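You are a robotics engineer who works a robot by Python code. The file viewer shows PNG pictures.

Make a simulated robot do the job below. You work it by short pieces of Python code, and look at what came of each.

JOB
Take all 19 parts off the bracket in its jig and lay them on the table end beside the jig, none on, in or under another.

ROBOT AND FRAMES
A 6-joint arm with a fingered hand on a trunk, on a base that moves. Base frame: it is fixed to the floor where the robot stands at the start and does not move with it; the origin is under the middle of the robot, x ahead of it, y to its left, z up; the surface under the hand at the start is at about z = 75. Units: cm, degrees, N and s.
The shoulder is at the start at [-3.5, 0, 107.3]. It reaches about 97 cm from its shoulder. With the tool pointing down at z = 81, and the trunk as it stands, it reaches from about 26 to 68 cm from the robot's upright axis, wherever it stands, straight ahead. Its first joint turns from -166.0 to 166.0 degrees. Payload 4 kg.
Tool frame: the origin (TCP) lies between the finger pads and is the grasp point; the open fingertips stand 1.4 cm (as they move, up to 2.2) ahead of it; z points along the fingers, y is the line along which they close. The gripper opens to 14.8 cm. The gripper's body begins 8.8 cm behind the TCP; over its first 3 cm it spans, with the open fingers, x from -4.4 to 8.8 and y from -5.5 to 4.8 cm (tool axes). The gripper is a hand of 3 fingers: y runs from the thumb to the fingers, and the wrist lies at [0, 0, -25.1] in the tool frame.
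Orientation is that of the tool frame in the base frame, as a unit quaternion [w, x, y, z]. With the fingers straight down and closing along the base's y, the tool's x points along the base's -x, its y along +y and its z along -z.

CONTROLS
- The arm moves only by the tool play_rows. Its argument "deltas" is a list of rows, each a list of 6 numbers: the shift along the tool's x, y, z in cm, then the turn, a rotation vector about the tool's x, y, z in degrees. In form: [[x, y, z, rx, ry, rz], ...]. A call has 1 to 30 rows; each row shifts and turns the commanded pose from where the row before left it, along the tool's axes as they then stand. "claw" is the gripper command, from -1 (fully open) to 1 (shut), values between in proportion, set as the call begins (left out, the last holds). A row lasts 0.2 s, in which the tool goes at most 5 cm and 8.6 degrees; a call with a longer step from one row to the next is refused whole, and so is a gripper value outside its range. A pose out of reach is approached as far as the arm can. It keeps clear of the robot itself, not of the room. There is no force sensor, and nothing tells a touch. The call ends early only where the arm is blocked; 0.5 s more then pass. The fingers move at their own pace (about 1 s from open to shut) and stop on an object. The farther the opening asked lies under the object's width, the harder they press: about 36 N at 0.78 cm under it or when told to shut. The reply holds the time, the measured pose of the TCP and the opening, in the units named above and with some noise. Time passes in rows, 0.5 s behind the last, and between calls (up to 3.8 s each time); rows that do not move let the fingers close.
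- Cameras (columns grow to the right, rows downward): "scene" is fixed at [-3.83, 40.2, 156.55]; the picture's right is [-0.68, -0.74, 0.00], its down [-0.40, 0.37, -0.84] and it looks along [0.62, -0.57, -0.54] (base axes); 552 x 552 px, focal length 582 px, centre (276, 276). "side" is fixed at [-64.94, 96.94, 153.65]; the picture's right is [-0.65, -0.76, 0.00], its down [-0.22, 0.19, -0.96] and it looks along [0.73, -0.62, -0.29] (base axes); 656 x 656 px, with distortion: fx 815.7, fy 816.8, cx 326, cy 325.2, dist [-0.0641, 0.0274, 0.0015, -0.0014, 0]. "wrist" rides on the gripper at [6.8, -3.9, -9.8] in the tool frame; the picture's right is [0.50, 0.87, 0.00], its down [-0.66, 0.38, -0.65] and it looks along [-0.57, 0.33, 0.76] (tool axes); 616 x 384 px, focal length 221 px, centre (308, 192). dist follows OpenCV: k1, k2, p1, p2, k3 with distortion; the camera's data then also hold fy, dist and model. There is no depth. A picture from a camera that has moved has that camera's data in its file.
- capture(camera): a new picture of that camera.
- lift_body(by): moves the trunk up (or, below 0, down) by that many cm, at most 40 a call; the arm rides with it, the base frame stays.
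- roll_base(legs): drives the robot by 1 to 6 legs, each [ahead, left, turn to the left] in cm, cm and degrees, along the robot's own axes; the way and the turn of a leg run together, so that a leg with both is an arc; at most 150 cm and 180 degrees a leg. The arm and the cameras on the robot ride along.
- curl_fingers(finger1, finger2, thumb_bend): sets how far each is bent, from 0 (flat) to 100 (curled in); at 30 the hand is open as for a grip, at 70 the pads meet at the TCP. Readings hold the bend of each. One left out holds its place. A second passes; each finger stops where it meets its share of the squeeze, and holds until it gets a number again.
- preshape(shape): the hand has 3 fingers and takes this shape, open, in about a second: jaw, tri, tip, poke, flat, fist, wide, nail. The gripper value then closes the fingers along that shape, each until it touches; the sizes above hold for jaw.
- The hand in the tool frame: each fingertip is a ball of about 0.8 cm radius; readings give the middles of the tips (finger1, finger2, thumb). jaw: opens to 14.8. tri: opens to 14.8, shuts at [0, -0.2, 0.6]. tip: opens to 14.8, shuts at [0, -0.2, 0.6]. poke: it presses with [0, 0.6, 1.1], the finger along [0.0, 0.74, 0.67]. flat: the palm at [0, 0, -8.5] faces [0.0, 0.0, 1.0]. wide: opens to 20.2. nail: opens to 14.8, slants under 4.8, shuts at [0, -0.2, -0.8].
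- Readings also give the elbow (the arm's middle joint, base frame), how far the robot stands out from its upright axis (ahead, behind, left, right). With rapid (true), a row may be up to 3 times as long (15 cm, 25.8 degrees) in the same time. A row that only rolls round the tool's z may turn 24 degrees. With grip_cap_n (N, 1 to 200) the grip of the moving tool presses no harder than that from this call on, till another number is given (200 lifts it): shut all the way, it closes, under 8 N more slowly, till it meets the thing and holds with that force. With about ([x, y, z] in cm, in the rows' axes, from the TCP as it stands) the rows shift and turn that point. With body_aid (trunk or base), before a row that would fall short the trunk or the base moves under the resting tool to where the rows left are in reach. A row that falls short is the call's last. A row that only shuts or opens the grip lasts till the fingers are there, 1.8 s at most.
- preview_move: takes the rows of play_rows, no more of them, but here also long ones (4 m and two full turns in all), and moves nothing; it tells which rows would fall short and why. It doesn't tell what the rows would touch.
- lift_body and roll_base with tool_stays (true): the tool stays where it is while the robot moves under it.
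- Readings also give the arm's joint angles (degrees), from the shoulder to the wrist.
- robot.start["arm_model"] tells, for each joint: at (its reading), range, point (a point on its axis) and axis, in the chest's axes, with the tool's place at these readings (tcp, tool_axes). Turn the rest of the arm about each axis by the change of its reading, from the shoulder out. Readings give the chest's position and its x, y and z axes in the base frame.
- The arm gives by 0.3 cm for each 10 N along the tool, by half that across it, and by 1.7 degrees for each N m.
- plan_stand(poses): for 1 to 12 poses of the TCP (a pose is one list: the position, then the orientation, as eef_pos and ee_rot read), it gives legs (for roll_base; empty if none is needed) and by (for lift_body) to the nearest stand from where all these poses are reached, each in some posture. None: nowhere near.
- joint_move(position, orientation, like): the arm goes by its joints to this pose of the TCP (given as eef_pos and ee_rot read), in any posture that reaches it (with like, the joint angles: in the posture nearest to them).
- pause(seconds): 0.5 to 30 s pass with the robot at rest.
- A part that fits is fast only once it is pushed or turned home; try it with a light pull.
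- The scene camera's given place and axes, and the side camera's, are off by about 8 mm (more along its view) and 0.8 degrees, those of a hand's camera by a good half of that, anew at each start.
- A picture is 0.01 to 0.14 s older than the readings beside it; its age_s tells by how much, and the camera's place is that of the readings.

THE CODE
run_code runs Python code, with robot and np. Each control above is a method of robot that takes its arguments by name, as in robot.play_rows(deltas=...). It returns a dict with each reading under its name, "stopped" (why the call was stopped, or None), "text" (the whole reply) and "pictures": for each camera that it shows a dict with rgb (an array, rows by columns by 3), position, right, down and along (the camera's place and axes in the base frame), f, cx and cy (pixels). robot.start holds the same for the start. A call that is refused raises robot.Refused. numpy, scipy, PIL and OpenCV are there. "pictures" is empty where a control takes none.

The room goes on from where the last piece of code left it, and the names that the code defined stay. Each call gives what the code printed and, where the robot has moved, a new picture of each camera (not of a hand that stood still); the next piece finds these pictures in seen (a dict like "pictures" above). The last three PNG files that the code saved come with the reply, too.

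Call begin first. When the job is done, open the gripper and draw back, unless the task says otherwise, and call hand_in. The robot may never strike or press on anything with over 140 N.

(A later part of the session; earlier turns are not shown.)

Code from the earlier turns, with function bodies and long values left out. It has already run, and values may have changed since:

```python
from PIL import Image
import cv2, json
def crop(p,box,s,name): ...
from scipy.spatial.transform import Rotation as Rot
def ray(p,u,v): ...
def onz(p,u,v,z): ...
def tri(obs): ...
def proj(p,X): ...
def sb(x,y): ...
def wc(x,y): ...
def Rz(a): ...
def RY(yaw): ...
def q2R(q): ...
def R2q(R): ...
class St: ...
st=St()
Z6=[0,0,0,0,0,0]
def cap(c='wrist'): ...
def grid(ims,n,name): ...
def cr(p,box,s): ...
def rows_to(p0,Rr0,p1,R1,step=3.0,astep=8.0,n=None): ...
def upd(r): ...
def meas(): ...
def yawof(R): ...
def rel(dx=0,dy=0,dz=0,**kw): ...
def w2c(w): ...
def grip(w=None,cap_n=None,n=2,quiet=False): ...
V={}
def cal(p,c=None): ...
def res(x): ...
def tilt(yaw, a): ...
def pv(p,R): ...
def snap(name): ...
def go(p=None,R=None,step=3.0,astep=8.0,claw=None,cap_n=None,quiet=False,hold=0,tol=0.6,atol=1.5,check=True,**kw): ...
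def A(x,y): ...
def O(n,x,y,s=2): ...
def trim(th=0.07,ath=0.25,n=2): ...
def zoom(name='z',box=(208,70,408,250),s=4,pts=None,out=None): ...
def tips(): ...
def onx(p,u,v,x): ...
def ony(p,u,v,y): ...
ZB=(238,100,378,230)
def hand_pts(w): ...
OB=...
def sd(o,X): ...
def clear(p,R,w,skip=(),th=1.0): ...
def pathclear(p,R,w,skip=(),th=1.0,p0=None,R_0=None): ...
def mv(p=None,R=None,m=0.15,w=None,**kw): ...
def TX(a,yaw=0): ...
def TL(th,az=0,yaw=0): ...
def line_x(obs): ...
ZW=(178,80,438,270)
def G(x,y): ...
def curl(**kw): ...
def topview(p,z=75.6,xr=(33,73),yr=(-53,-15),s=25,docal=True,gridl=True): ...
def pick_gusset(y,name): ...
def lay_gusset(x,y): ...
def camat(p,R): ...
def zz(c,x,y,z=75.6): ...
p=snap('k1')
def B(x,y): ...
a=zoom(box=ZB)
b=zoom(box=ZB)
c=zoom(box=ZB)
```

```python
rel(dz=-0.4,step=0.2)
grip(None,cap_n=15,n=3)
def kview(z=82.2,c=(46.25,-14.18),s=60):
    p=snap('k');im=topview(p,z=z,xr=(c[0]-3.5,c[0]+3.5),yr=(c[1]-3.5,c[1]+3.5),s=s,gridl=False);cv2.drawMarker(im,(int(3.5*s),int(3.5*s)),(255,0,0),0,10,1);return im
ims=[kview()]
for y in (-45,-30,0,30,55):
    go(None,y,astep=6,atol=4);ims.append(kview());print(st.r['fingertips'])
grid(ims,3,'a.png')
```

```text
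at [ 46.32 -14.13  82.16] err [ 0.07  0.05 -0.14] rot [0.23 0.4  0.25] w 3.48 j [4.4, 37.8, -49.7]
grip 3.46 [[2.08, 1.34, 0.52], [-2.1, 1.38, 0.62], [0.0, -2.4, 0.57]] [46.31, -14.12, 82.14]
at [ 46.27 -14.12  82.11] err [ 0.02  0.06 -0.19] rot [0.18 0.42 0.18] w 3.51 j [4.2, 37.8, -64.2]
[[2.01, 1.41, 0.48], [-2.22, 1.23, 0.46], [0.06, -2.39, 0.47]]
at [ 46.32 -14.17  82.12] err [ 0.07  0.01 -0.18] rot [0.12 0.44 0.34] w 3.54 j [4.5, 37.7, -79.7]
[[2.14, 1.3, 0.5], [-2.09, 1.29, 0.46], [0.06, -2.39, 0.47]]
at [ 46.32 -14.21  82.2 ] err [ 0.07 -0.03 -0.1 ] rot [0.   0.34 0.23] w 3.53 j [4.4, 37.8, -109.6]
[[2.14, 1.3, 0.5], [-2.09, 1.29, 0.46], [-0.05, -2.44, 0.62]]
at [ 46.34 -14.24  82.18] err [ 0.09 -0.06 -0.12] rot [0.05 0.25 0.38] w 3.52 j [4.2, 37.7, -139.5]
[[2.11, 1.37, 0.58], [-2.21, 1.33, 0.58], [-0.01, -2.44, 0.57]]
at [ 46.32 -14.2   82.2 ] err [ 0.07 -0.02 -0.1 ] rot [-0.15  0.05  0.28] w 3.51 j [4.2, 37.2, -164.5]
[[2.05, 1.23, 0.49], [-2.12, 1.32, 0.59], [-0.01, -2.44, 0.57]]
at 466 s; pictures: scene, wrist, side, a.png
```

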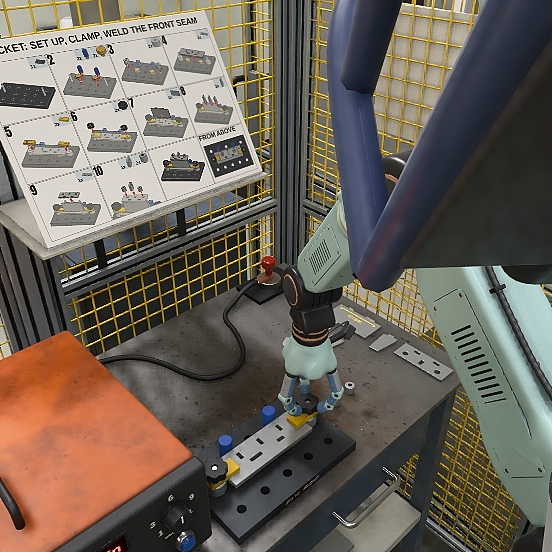

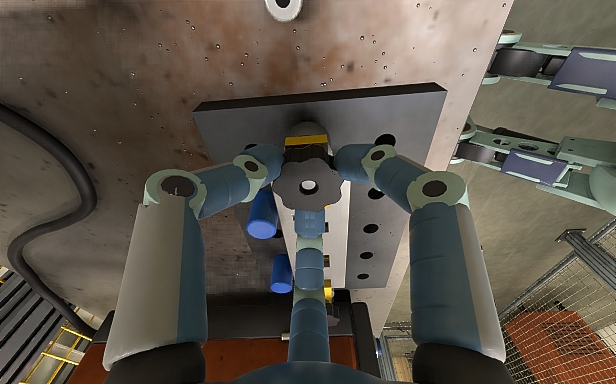

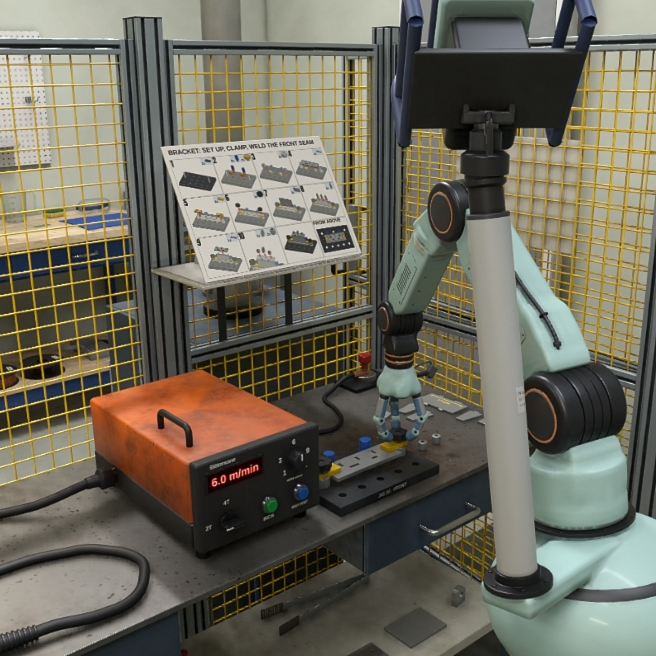

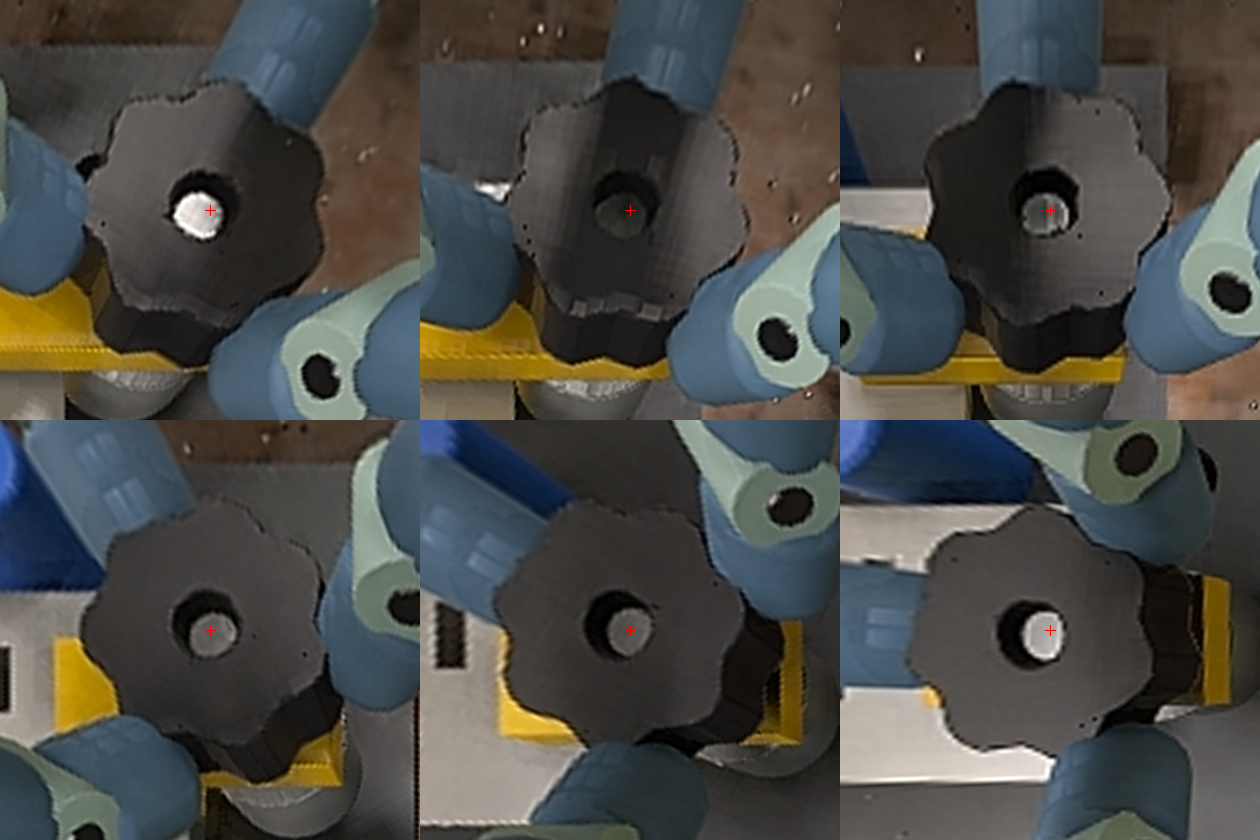

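```python
def turn(y0,y1,dz=0,**kw):
    n=int(np.ceil(abs(y1-y0)/120));z0=st.p[2]
    for i in range(1,n+1):
        go([st.p[0],st.p[1],z0+dz*i/n],y0+(y1-y0)*i/n,atol=4,**kw)
grip(5.8,n=4)
turn(55,-268,quiet=True);trim()
a=kview()
grip(None,cap_n=15,n=5);b=zoom(box=ZB)
turn(-268,55,dz=0.25)
c=zoom(box=ZB);d=kview();print(st.r['fingertips'])
grid([a,b,c,d],2,'a.png')
```

```text
grip 5.88 [[3.12, 1.87, 0.52], [-3.26, 1.85, 0.57], [0.0, -3.67, 0.56]] [46.29, -14.18, 82.23]
trim [0.07 0.04 0.06] [ 0.    0.   -0.22]
grip 3.54 [[2.08, 1.23, 0.54], [-1.98, 1.2, 0.43], [0.03, -2.41, 0.51]] [46.34, -14.14, 82.31]
at [ 46.32 -14.17  82.38] err [ 0.07  0.01 -0.  ] rot [-0.13  0.09 -0.33] w 3.5 j [4.2, 37.3, 51.4]
at [ 46.23 -14.18  82.44] err [-0.02  0.   -0.03] rot [-0.2  -0.15 -0.05] w 3.46 j [4.3, 37.1, -56.5]
at [ 46.33 -14.11  82.48] err [ 0.08  0.07 -0.07] rot [ 0.15 -0.05  0.03] w 3.49 j [4.6, 37.4, -164.7]
[[2.04, 1.36, 0.55], [-2.0, 1.32, 0.62], [0.04, -2.4, 0.48]]
at 490 s; pictures: scene, wrist, side, a.png
```

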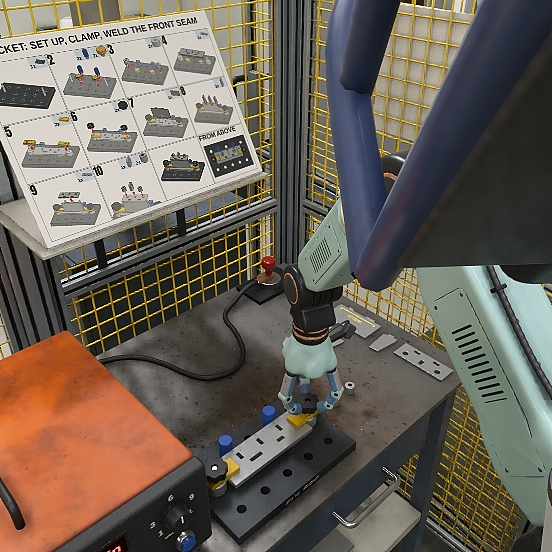

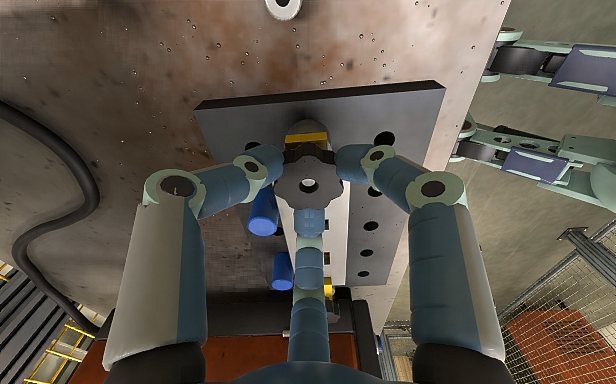

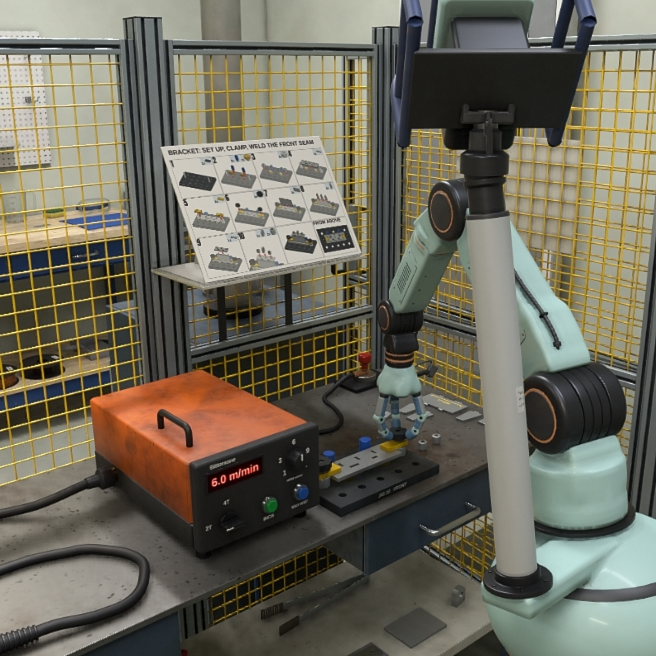

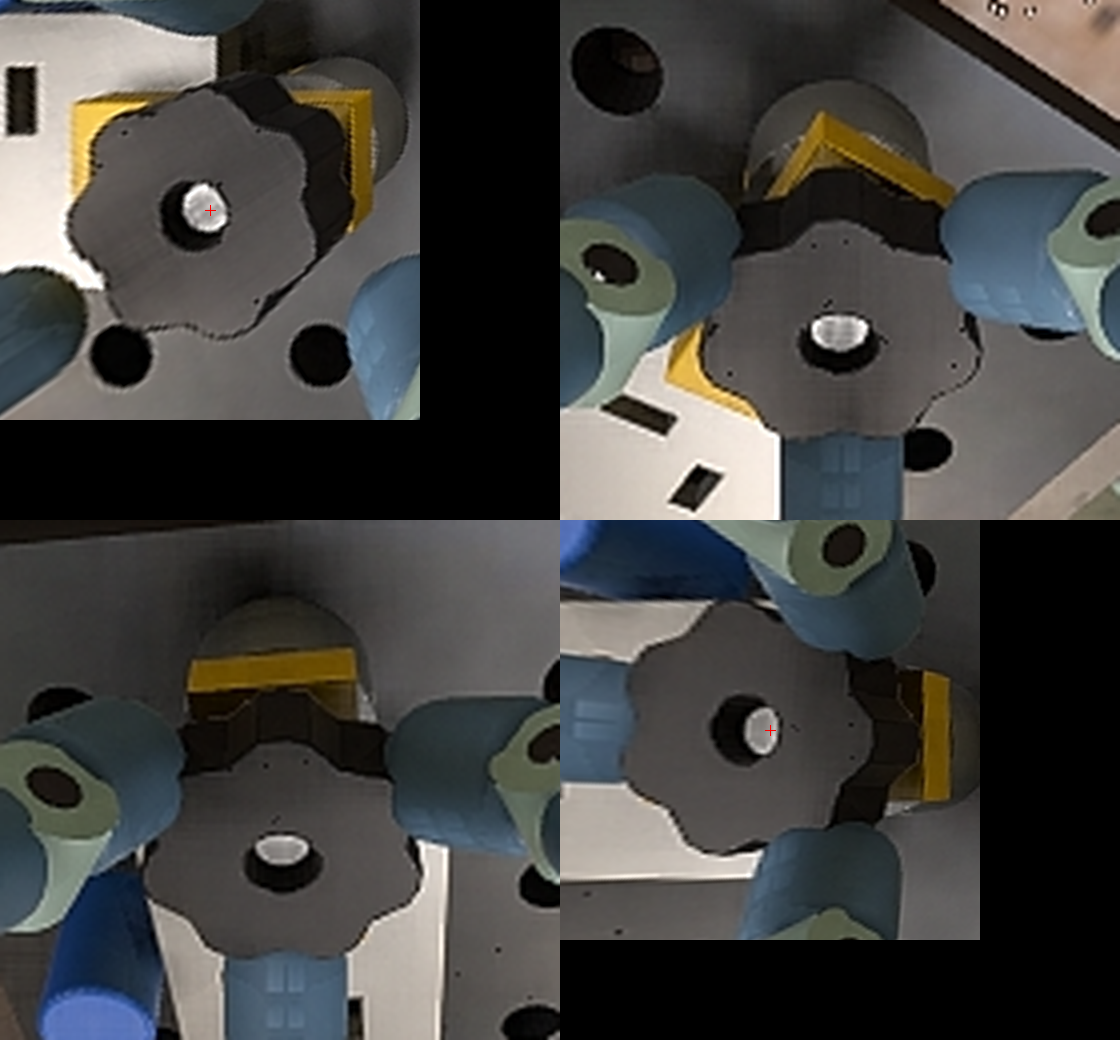

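```python
def pulltest():
    z0=meas()[0][2];zc=st.p[2]
    go(st.p+[0,0,0.45],step=0.15,hold=1,quiet=True,tol=0.8,atol=4);d=meas()[0][2]-z0
    if d>0.3:
        go(st.p+[0,0,0.3],step=0.15,hold=1,quiet=True,tol=1.0,atol=4);d=meas()[0][2]-z0
        if d>0.6: print('follows',d);return True
    print('held',round(d,2));go([st.p[0],st.p[1],zc],step=0.25,quiet=True,atol=4);return False
ims=[];total=438
free=pulltest();ims.append(zoom(box=ZB,s=3))
for i in range(3):
    if free:break
    grip(5.8,n=4,quiet=True);turn(55,-268,quiet=True);trim()
    grip(None,cap_n=15,n=5);turn(-268,55,dz=0.19,quiet=True);total+=323
    print(total,meas()[0],st.p);free=pulltest();ims.append(zoom(box=ZB,s=3))
grid(ims,4,'a.png')
```

```text
held 0.2
trim [-0.11  0.09  0.19] [-0.08 -0.24  0.27]
grip 3.57 [[2.07, 1.23, 0.56], [-2.01, 1.21, 0.62], [0.04, -2.52, 0.49]] [46.15, -14.06, 82.69]
761 [ 46.22 -14.05  82.56] [ 46.25 -14.18  82.74]
held 0.18
trim [-0.12 -0.03  0.01] [ 0.16  0.   -0.22]
grip 3.35 [[1.98, 1.17, 0.7], [-2.14, 1.19, 0.57], [0.0, -2.66, 0.56]] [46.16, -14.2, 82.72]
1084 [ 46.13 -14.1   82.7 ] [ 46.25 -14.18  82.93]
held -0.01
trim [-0.03 -0.13 -0.04] [ 0.08 -0.08  0.19]
grip 3.44 [[2.16, 1.26, 0.52], [-2.13, 1.27, 0.56], [0.01, -2.48, 0.63]] [46.27, -14.27, 82.87]
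1407 [ 46.23 -14.23  82.94] [ 46.25 -14.18  83.12]
follows 0.6500000000000057
at 568 s; pictures: scene, wrist, side, a.png
```

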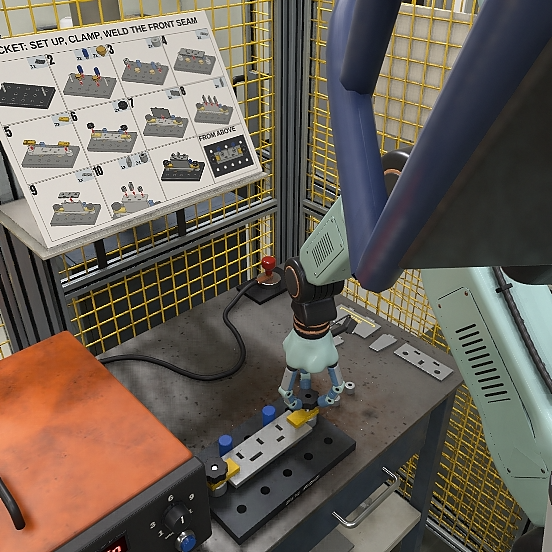

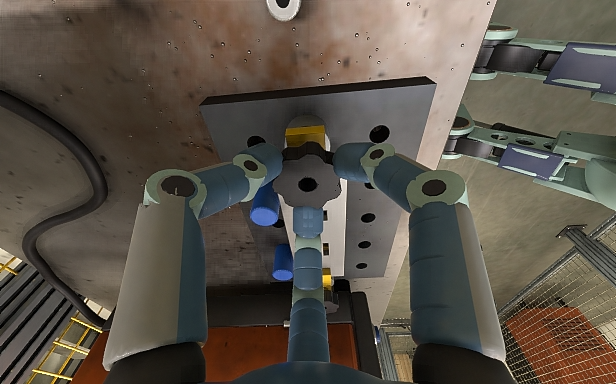

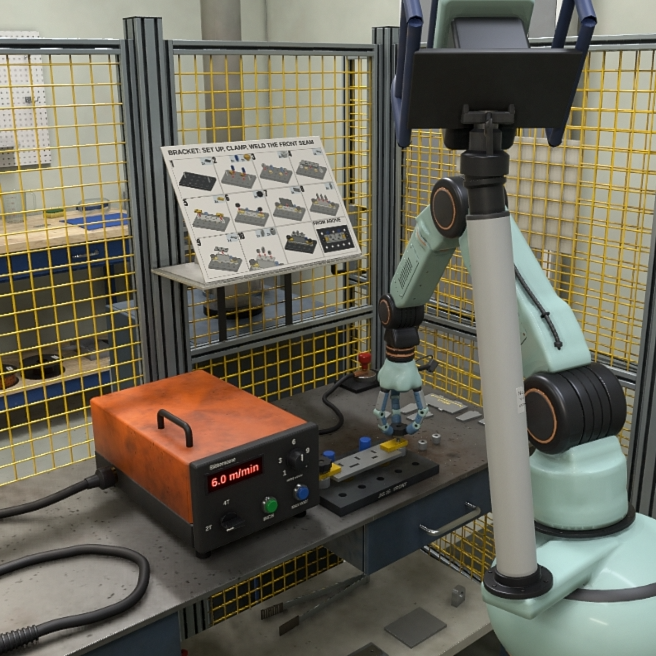

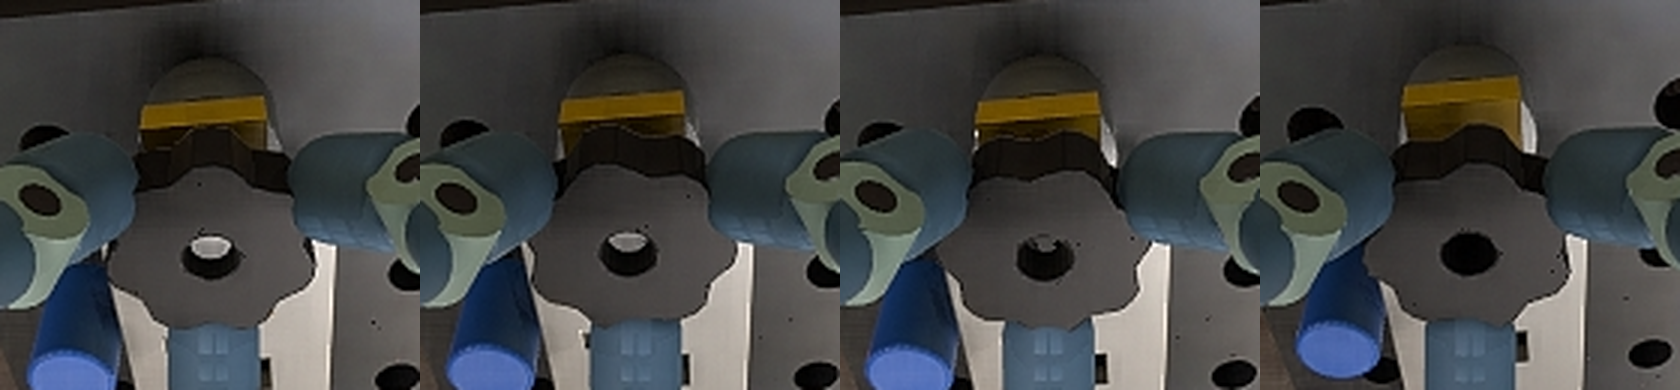

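```python
rel(dz=0.6,step=0.2);rel(dz=0.8,step=0.25);rel(dz=2,step=0.5)
del OB['knobR']
a=zoom(box=ZB);b=cr(cap('side'),(370,400,430,456),9.3)
print(onz(cal(V['z']),308,185,st.p[2]+0.1))
grid([a,b],2,'a.png')
```

```text
at [ 46.22 -14.17  84.23] err [-0.03  0.01 -0.24] rot [ 0.31 -0.1  -0.08] w 3.42 j [4.6, 39.4, -164.6]
at [ 46.28 -14.17  85.12] err [ 0.03  0.01 -0.15] rot [ 0.31 -0.1  -0.08] w 3.45 j [4.5, 40.5, -164.5]
at [ 46.31 -14.22  87.12] err [ 0.06 -0.04 -0.15] rot [ 0.21 -0.15 -0.08] w 3.45 j [4.3, 42.8, -164.4]
[ 46.28 -14.4   87.37]
at 571 s; pictures: scene, wrist, side, a.png
```

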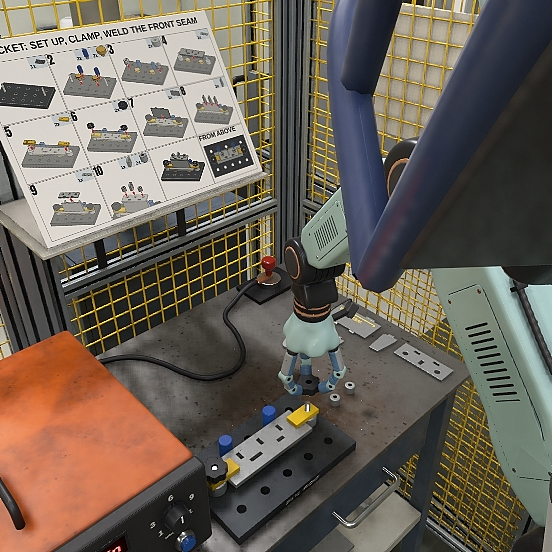

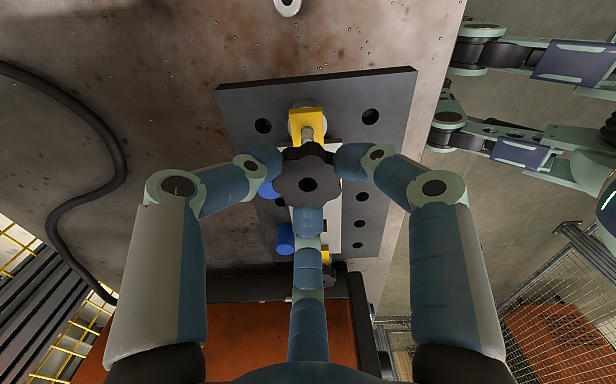

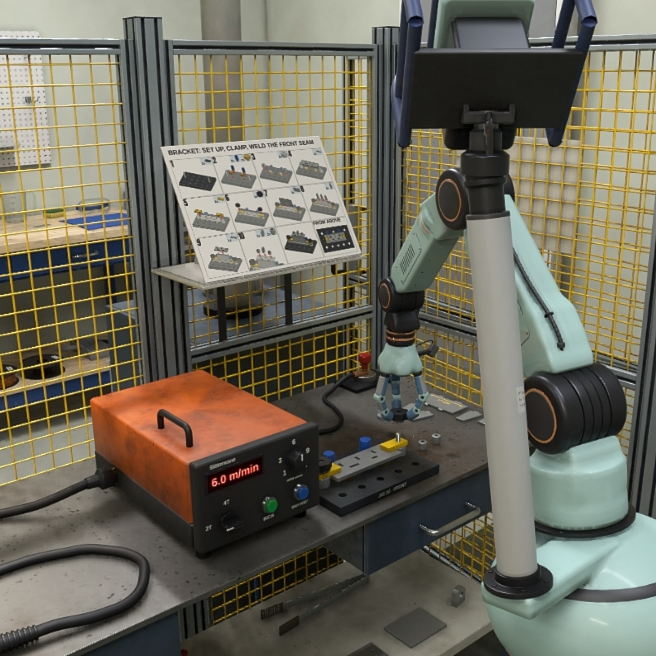

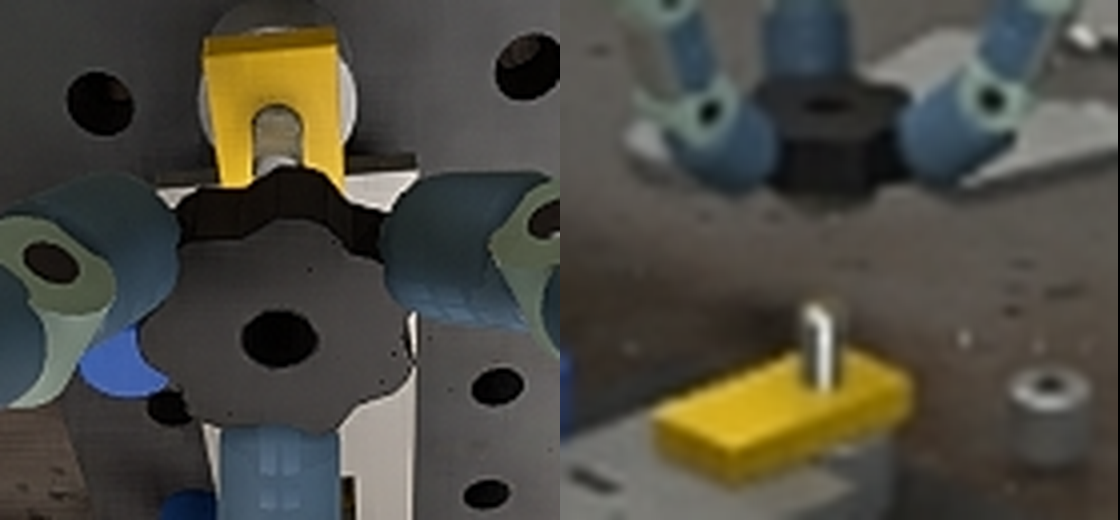

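```python
def setdown(x,y,yaw,z,w1,w2,zt=88,m=0.1):
    mv([x,y,zt],yaw,step=2.5);mv([x,y,z+2.5]);a=zoom(box=ZW,s=2.5)
    mv([x,y,z+0.6],step=1);trim()
    mv([x,y,z],step=0.25,hold=1,m=m);b=zoom(box=ZW,s=2.5)
    grip(w1,n=3);grip(w2,n=3);c=zoom(box=ZW,s=2.5)
    mv(st.p+[0,0,3],step=0.8,m=m-0.1);d=zoom(box=ZW,s=2.5);mv([x,y,zt])
    grid([a,b,c,d],2,'a.png')
mv([46.5,-20,88],-10)
setdown(47.2,-38,-60,77.2,4.2,5.4)
OB['knob1P']=('c',[47.2,-38],2.25,75,77.2)
```

```text
at [ 46.68 -20.12  87.72] err [ 0.18 -0.12 -0.28] rot [-0.13 -0.22  0.02] w 3.45 j [5.0, 46.0, -105.6]
at [ 47.16 -38.04  87.8 ] err [-0.04 -0.04 -0.2 ] rot [-0.1   0.06 -0.1 ] w 3.34 j [6.9, 59.0, -70.8]
at [ 47.23 -38.18  79.63] err [ 0.03 -0.18 -0.07] rot [-0.16 -0.04 -0.1 ] w 3.37 j [7.4, 51.3, -71.2]
at [ 47.19 -37.99  77.71] err [-0.01  0.01 -0.09] rot [-0.11 -0.2  -0.1 ] w 3.4 j [7.6, 49.7, -71.3]
trim [0.16 0.09 0.01] [0.17 0.3  0.41]
  near {'g3P': (0.62, 'f2'), 'table': (0.73, 'f1')}
at [ 47.23 -38.07  77.44] err [ 0.03 -0.07  0.24] rot [0.11 0.2  0.41] w 3.39 j [7.5, 50.2, -71.7]
grip 4.13 [[2.37, 1.41, 0.68], [-2.47, 1.59, 0.52], [-0.01, -2.83, 0.56]] [47.35, -38.05, 77.24]
grip 5.37 [[2.95, 1.68, 0.54], [-3.15, 1.77, 0.61], [0.05, -3.47, 0.59]] [47.35, -38.05, 77.25]
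  near {'g3P': (0.91, 'f2')}
at [ 47.26 -37.97  80.1 ] err [ 0.06  0.03 -0.1 ] rot [0.17 0.3  0.41] w 5.37 j [7.4, 52.5, -71.7]
at [ 47.26 -37.94  88.02] err [0.06 0.06 0.02] rot [0.11 0.2  0.41] w 5.37 j [6.9, 59.9, -71.3]
at 584 s; pictures: scene, wrist, side, a.png
```

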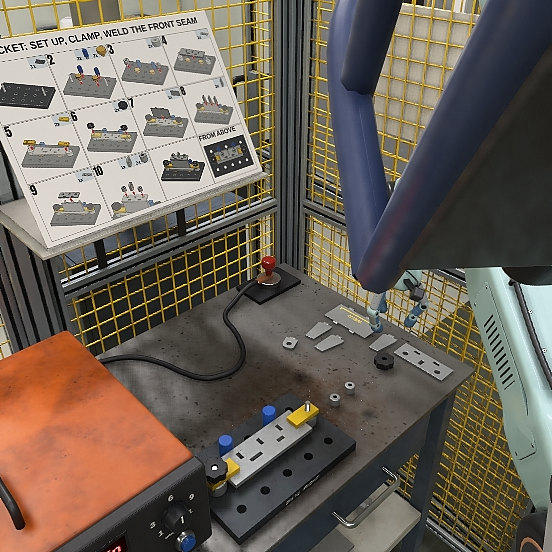

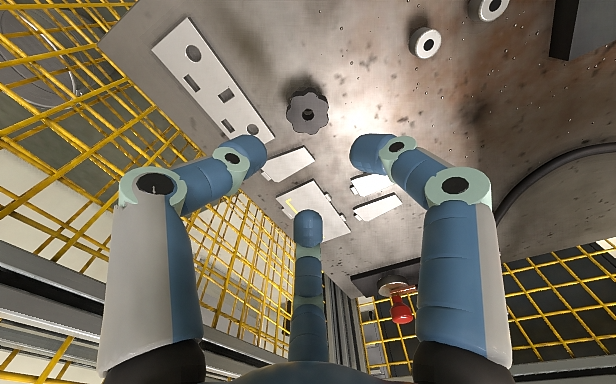

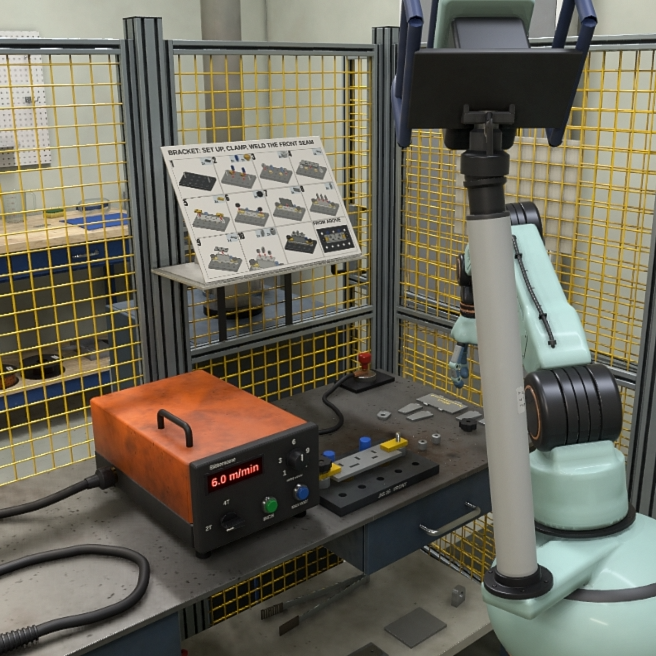

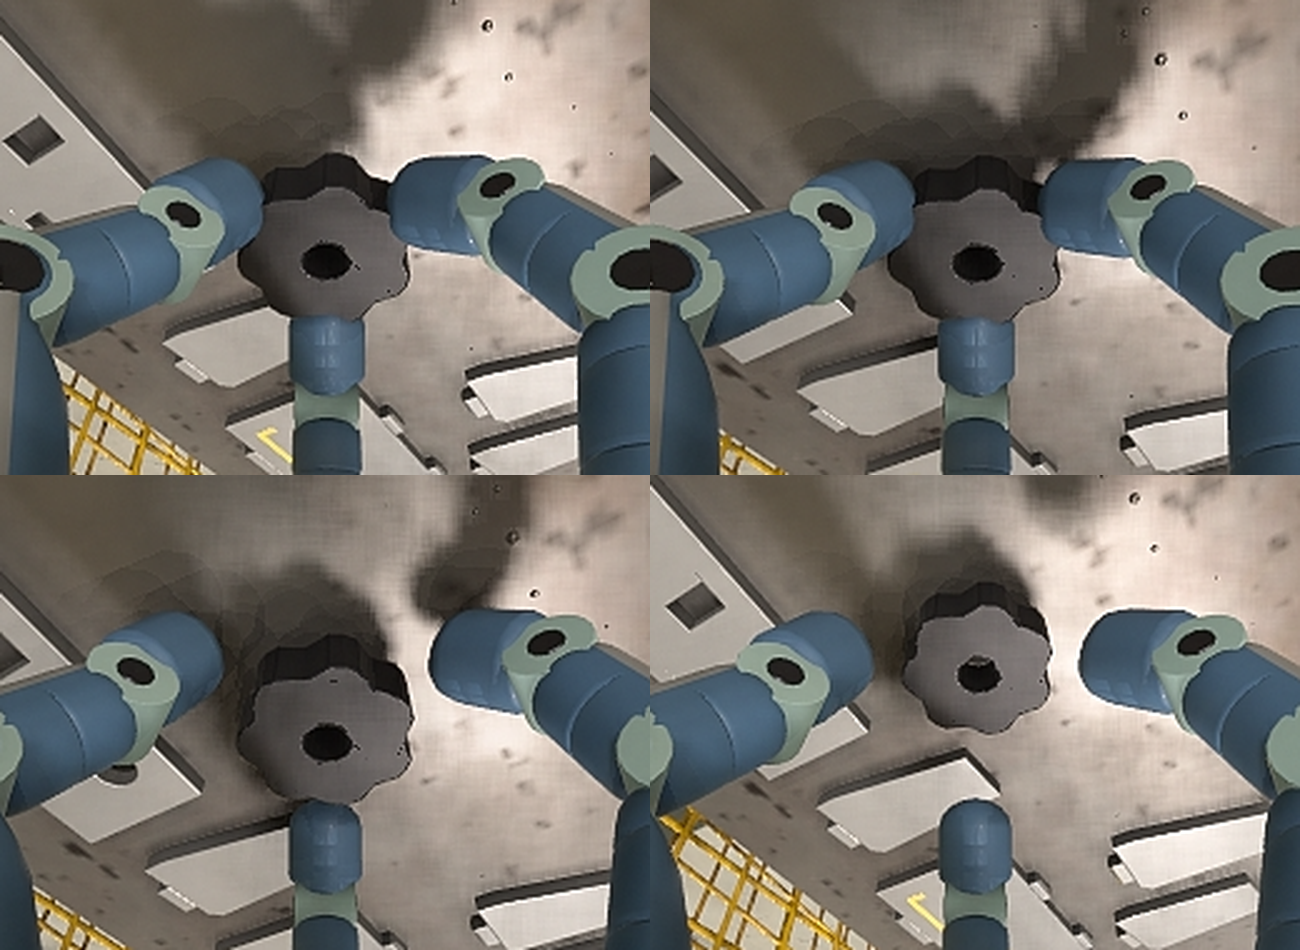

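```python
mv([47,-25,95],0)
ims=[]
for sh,cs in [('flat',[-1,0,0.3,0.6]),('tri',[0.4]),('tip',[0.4]),('wide',[0.5])]:
    r=upd(robot.preshape(shape=sh));r=upd(robot.pause(seconds=1));print(sh,r['bend'],r['fingertips'],r['gripper_width'])
    for c in cs:
        r=upd(robot.play_rows(deltas=[Z6]*6,claw=c));print('  ',c,r['bend'],r['fingertips'],r['gripper_width'])
        ims.append(cr(cap('side'),(395,290,465,400),4))
upd(robot.preshape(shape='jaw'));grip(5,n=6)
grid(ims,4,'a.png')
```

```text
at [ 47.01 -25.12  95.01] err [ 0.01 -0.12  0.01] rot [0.11 0.   0.  ] w 5.37 j [5.4, 58.0, -120.4]
flat [60.0, 60.0, 77.0] [[1.33, 1.19, 1.51], [-1.49, 0.89, 1.48], [0.02, 3.42, -1.13]] 0.01
   -1 [60.0, 60.0, 77.0] [[1.33, 1.19, 1.51], [-1.49, 0.89, 1.48], [0.02, 3.42, -1.13]] 0.01
   0 [60.0, 60.0, 77.0] [[1.33, 1.19, 1.51], [-1.49, 0.89, 1.48], [0.02, 3.42, -1.13]] 0.01
   0.3 [60.0, 60.0, 77.0] [[1.33, 1.19, 1.51], [-1.49, 0.89, 1.48], [0.02, 3.42, -1.13]] 0.01
   0.6 [60.0, 60.0, 77.0] [[1.33, 1.19, 1.51], [-1.49, 0.89, 1.48], [0.02, 3.42, -1.13]] 0.01
tri [30.0, 30.0, 30.0] [[7.16, 4.05, 0.58], [-7.16, 4.13, 0.59], [0.04, -8.16, 0.57]] 14.79
   0.4 [58.0, 58.0, 58.0] [[2.68, 1.48, 0.56], [-2.61, 1.52, 0.62], [-0.04, -3.0, 0.59]] 4.41
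tip [30.0, 30.0, 30.0] [[7.02, 4.01, 0.63], [-7.19, 4.07, 0.62], [0.04, -8.29, 0.61]] 14.72
   0.4 [58.0, 58.0, 58.0] [[2.62, 1.47, 0.59], [-2.61, 1.46, 0.64], [-0.03, -3.05, 0.57]] 4.54
wide [6.0, 4.0, 0.0] [[9.33, 5.39, -1.05], [-9.6, 5.52, -1.16], [-0.04, -11.0, -1.42]] 20.08
   0.5 [56.0, 56.0, 56.0] [[2.92, 1.66, 0.59], [-2.89, 1.68, 0.51], [0.04, -3.32, 0.58]] 5.17
grip 4.94 [[2.83, 1.67, 0.64], [-2.77, 1.58, 0.57], [0.05, -3.31, 0.58]] [47.01, -25.14, 95.0]
at 628 s; pictures: scene, wrist, side, a.png
```

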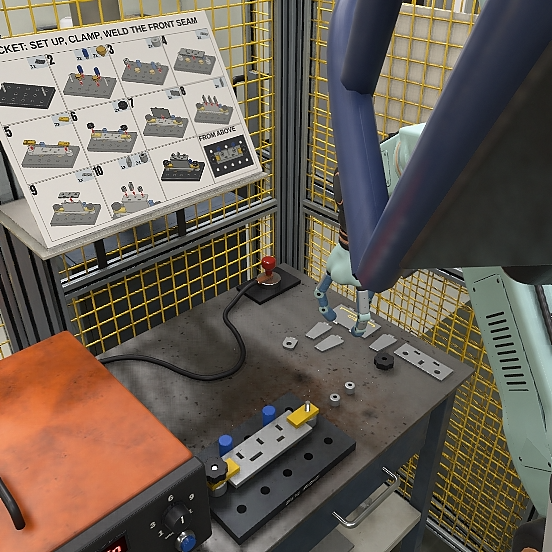

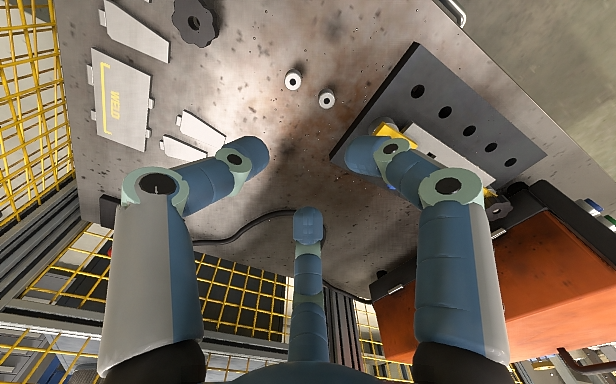

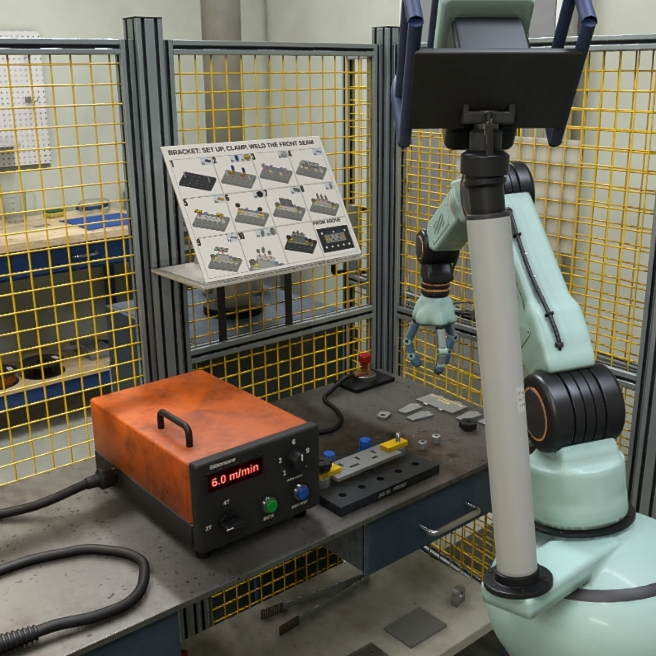

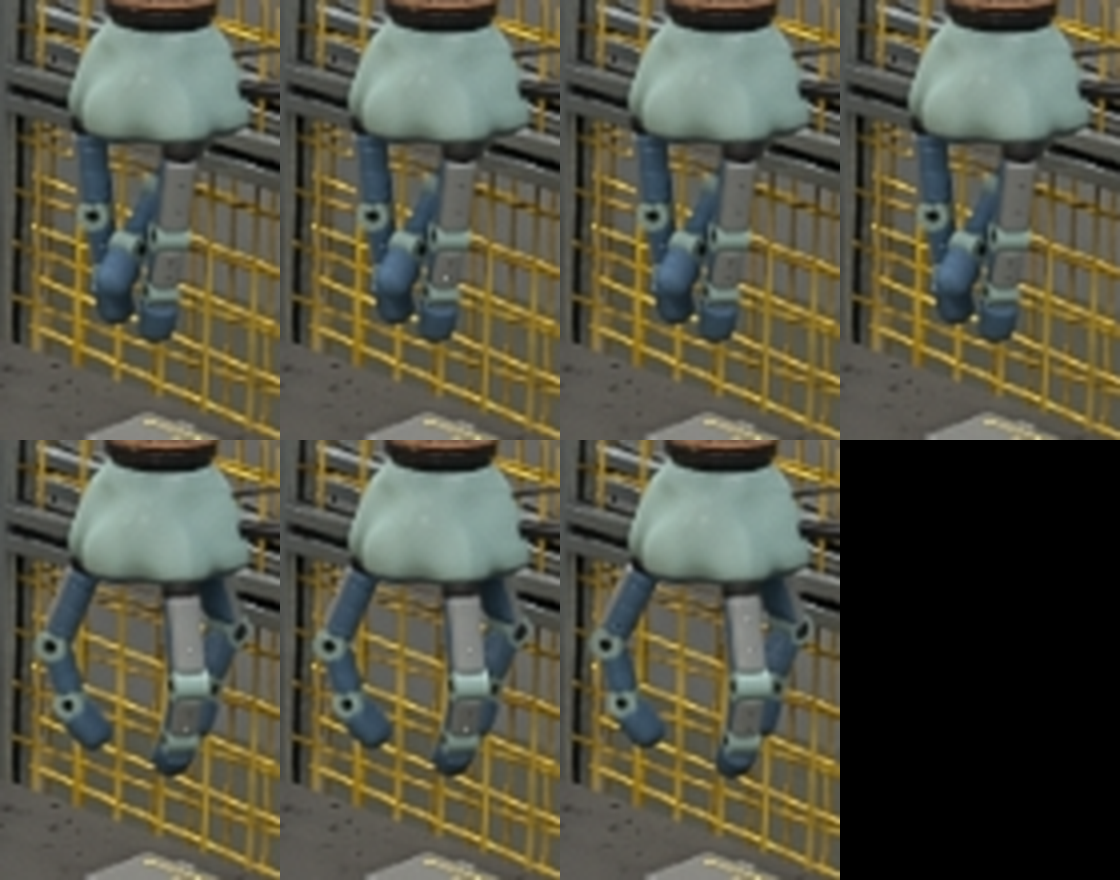

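```python
mv([46.25,0,92],0);mv([46.25,5.5,86],0,hold=2);snap('L0')
mv([46.25,4,86],-20,hold=2);snap('L1')
mv([46.25,4,86],25,hold=2);snap('L2')
crop(V['L1'],(200,0,616,384),3,'a.png');crop(V['L2'],(150,40,566,384),3,'b.png')
K=np.array([46.25,6.92,81.65])
def kpose(a,t,dz=0):
    R=Rz(a)@Rot.from_euler('x',t,degrees=True).as_matrix()@RY(0)
    return K+[0,0,dz]-R@[0,0,0.6],R
for t in (0,8,10):
  for a in (-26,-20,0,20,26):
    print(t,a,clear(*kpose(a,t),5.2,skip=('knobL',),th=1.5))
```

```text
at [46.13 -0.16 92.15] err [-0.12 -0.16  0.15] rot [0.11 0.   0.34] w 4.94 j [0.0, 47.0, -90.5]
at [46.23  5.34 86.14] err [-0.02 -0.16  0.14] rot [0.11 0.   0.34] w 4.94 j [-1.5, 39.6, -82.9]
at [46.16  3.98 86.14] err [-0.09 -0.02  0.14] rot [ 0.23 -0.04  0.08] w 4.94 j [-0.9, 39.2, -64.9]
at [46.18  3.96 86.15] err [-0.07 -0.04  0.15] rot [0.34 0.07 0.43] w 4.94 j [-0.7, 39.6, -110.4]
0 -26 {'welder': (-0.69, 'f1'), 'strapL': (0.74, 'th')}
0 -20 {'welder': (-0.31, 'f1'), 'strapL': (0.73, 'th')}
0 0 {'welder': (1.3, 'f1'), 'strapL': (0.73, 'th')}
0 20 {'welder': (-0.31, 'f2'), 'hinge': (1.02, 'f2'), 'strapL': (0.73, 'th')}
0 26 {'welder': (-0.69, 'f2'), 'hinge': (0.77, 'f2'), 'strapL': (0.74, 'th')}
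8 -26 {'welder': (-0.02, 'f1'), 'base': (1.41, 'th'), 'strapL': (0.26, 'th')}
8 -20 {'welder': (0.39, 'f1'), 'base': (1.41, 'th'), 'strapL': (0.26, 'th')}
8 0 {'base': (1.41, 'th'), 'strapL': (0.26, 'th')}
8 20 {'welder': (0.39, 'f2'), 'hinge': (1.34, 'f2'), 'base': (1.41, 'th'), 'strapL': (0.26, 'th')}
8 26 {'welder': (-0.02, 'f2'), 'hinge': (1.09, 'f2'), 'base': (1.41, 'th'), 'strapL': (0.26, 'th')}
10 -26 {'welder': (0.15, 'f1'), 'base': (1.29, 'th'), 'strapL': (0.15, 'th')}
10 -20 {'welder': (0.57, 'f1'), 'base': (1.29, 'th'), 'strapL': (0.14, 'th')}
10 0 {'base': (1.29, 'th'), 'strapL': (0.14, 'th')}
10 20 {'welder': (0.57, 'f2'), 'hinge': (1.4, 'f2'), 'base': (1.29, 'th'), 'strapL': (0.14, 'th')}
10 26 {'welder': (0.15, 'f2'), 'hinge': (1.15, 'f2'), 'base': (1.29, 'th'), 'strapL': (0.15, 'th')}
at 634 s; pictures: scene, wrist, side, a.png, b.png
```

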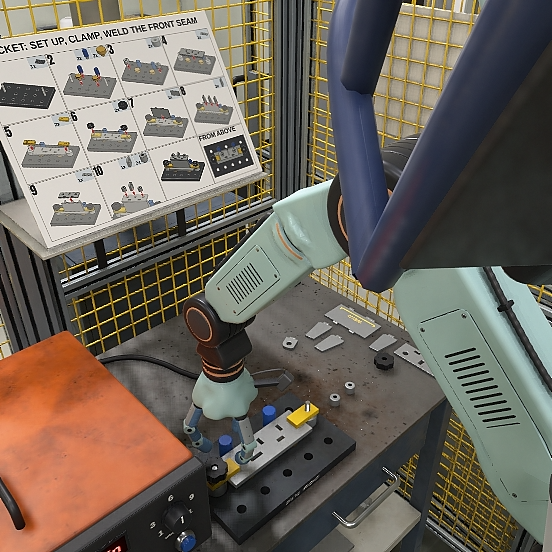

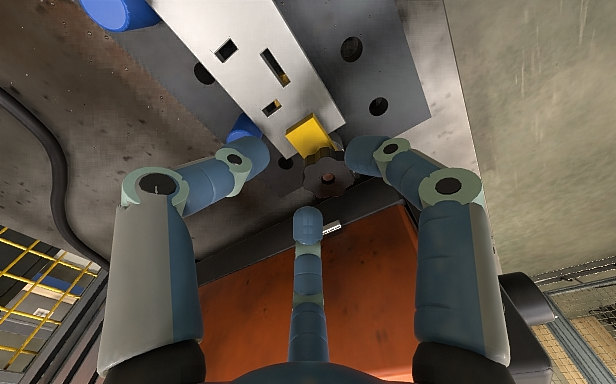

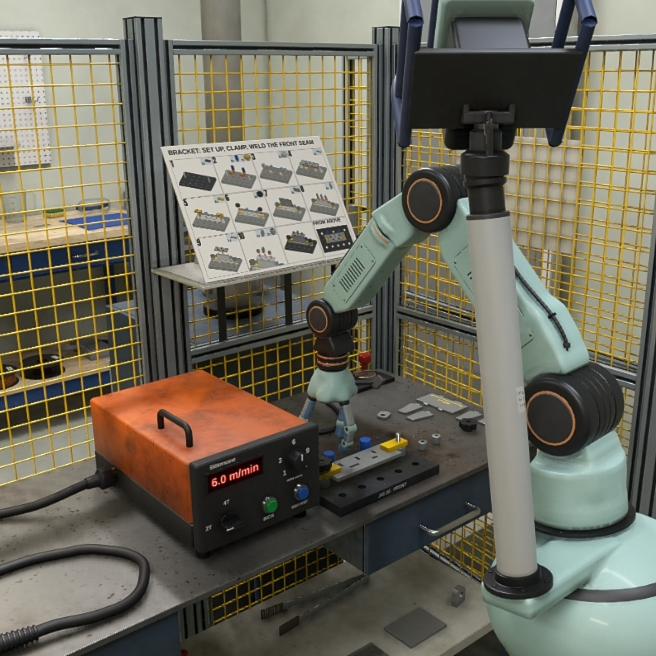

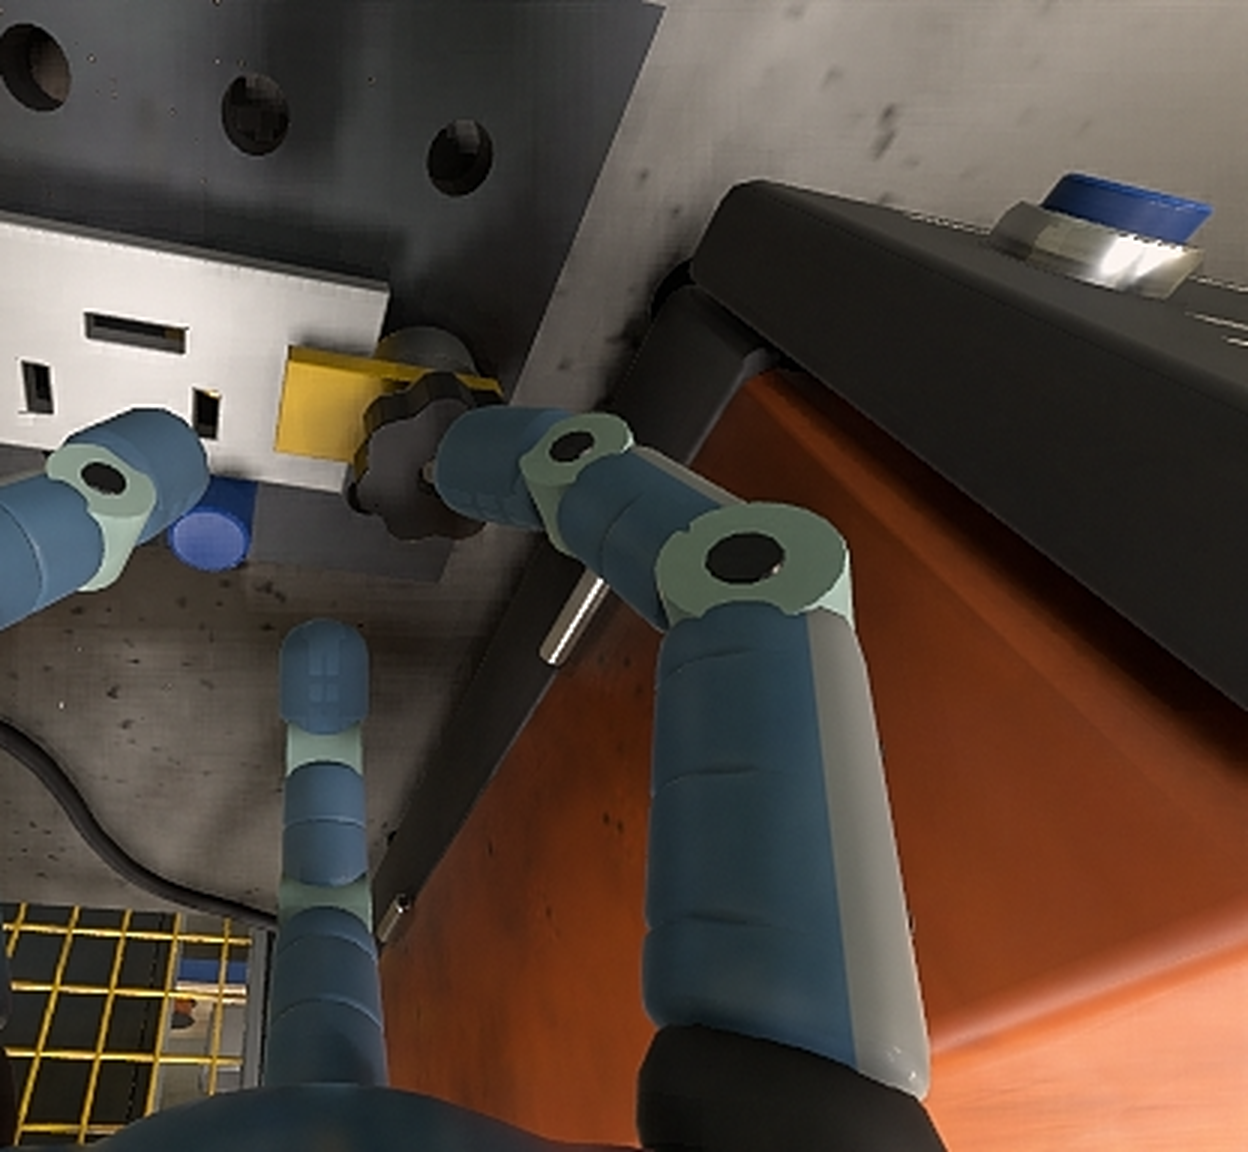

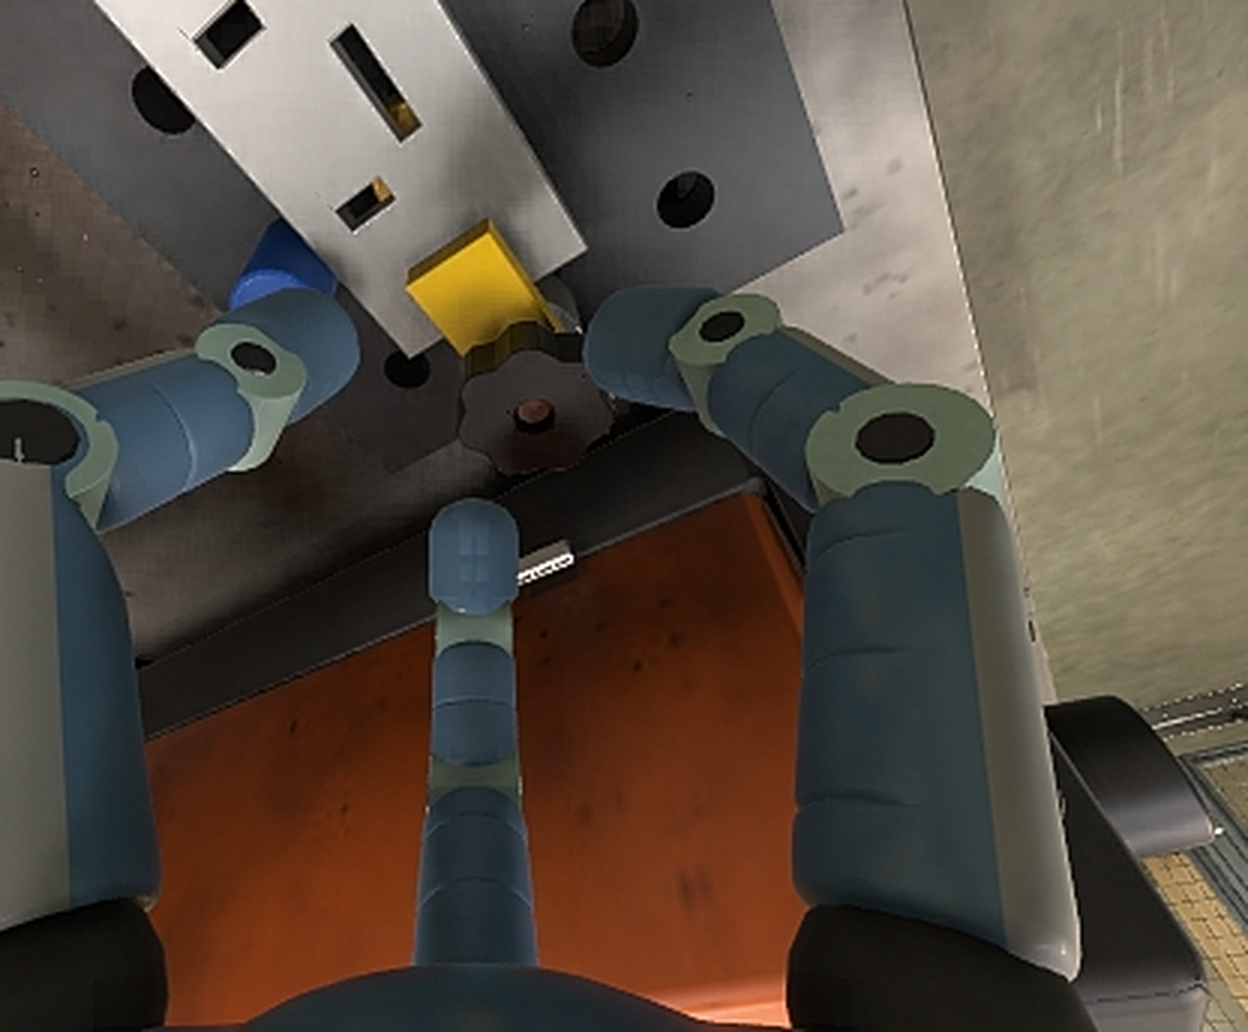

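```python
def L1(x,y):return (cal(V['L1']),200+x/3,y/3)
def L2(x,y):return (cal(V['L2']),150+x/3,40+y/3)
print('spot',tri([L1(610,822),L2(688,886)]))
print('orange corner',tri([L1(752,378),L2(742,495),O('w1',908,68),O('w2',717,364)]))
print('hinge ends',tri([L1(553,657),O('w2',597,371),O('w1',835,246)]),tri([L2(572,553),O('w2',646,366),O('w1',853,183)]))
print('stud',tri([L1(432,470),L2(534,413)]), onz(*L2(534,413),82.0))
print('panel bottom corners',tri([L1(692,272),O('w2',718,330)]),tri([L1(738,184),O('w2',738,328)]))
print('panel top edge',onz(*O('w1',1112,85),93.66))
```

```text
spot (array([44.81,  7.02, 92.73]), array([0.63, 0.63]))
orange corner (array([42.66, 12.84, 82.39]), array([0.07, 0.29, 0.21, 0.11]))
hinge ends (array([52.13, 12.35, 82.06]), array([0.04, 0.05, 0.08])) (array([48.07, 11.94, 82.65]), array([0.06, 0.09, 0.14]))
stud (array([46.26,  6.7 , 82.34]), array([0.13, 0.13])) [46.5   7.04 82.  ]
panel bottom corners (array([41.75, 12.86, 77.95]), array([0.01, 0.01])) (array([39.84, 13.47, 77.06]), array([0.1, 0.1]))
panel top edge [41.76 13.22 93.66]
at 634 s; pictures: none, as the robot has not moved
```

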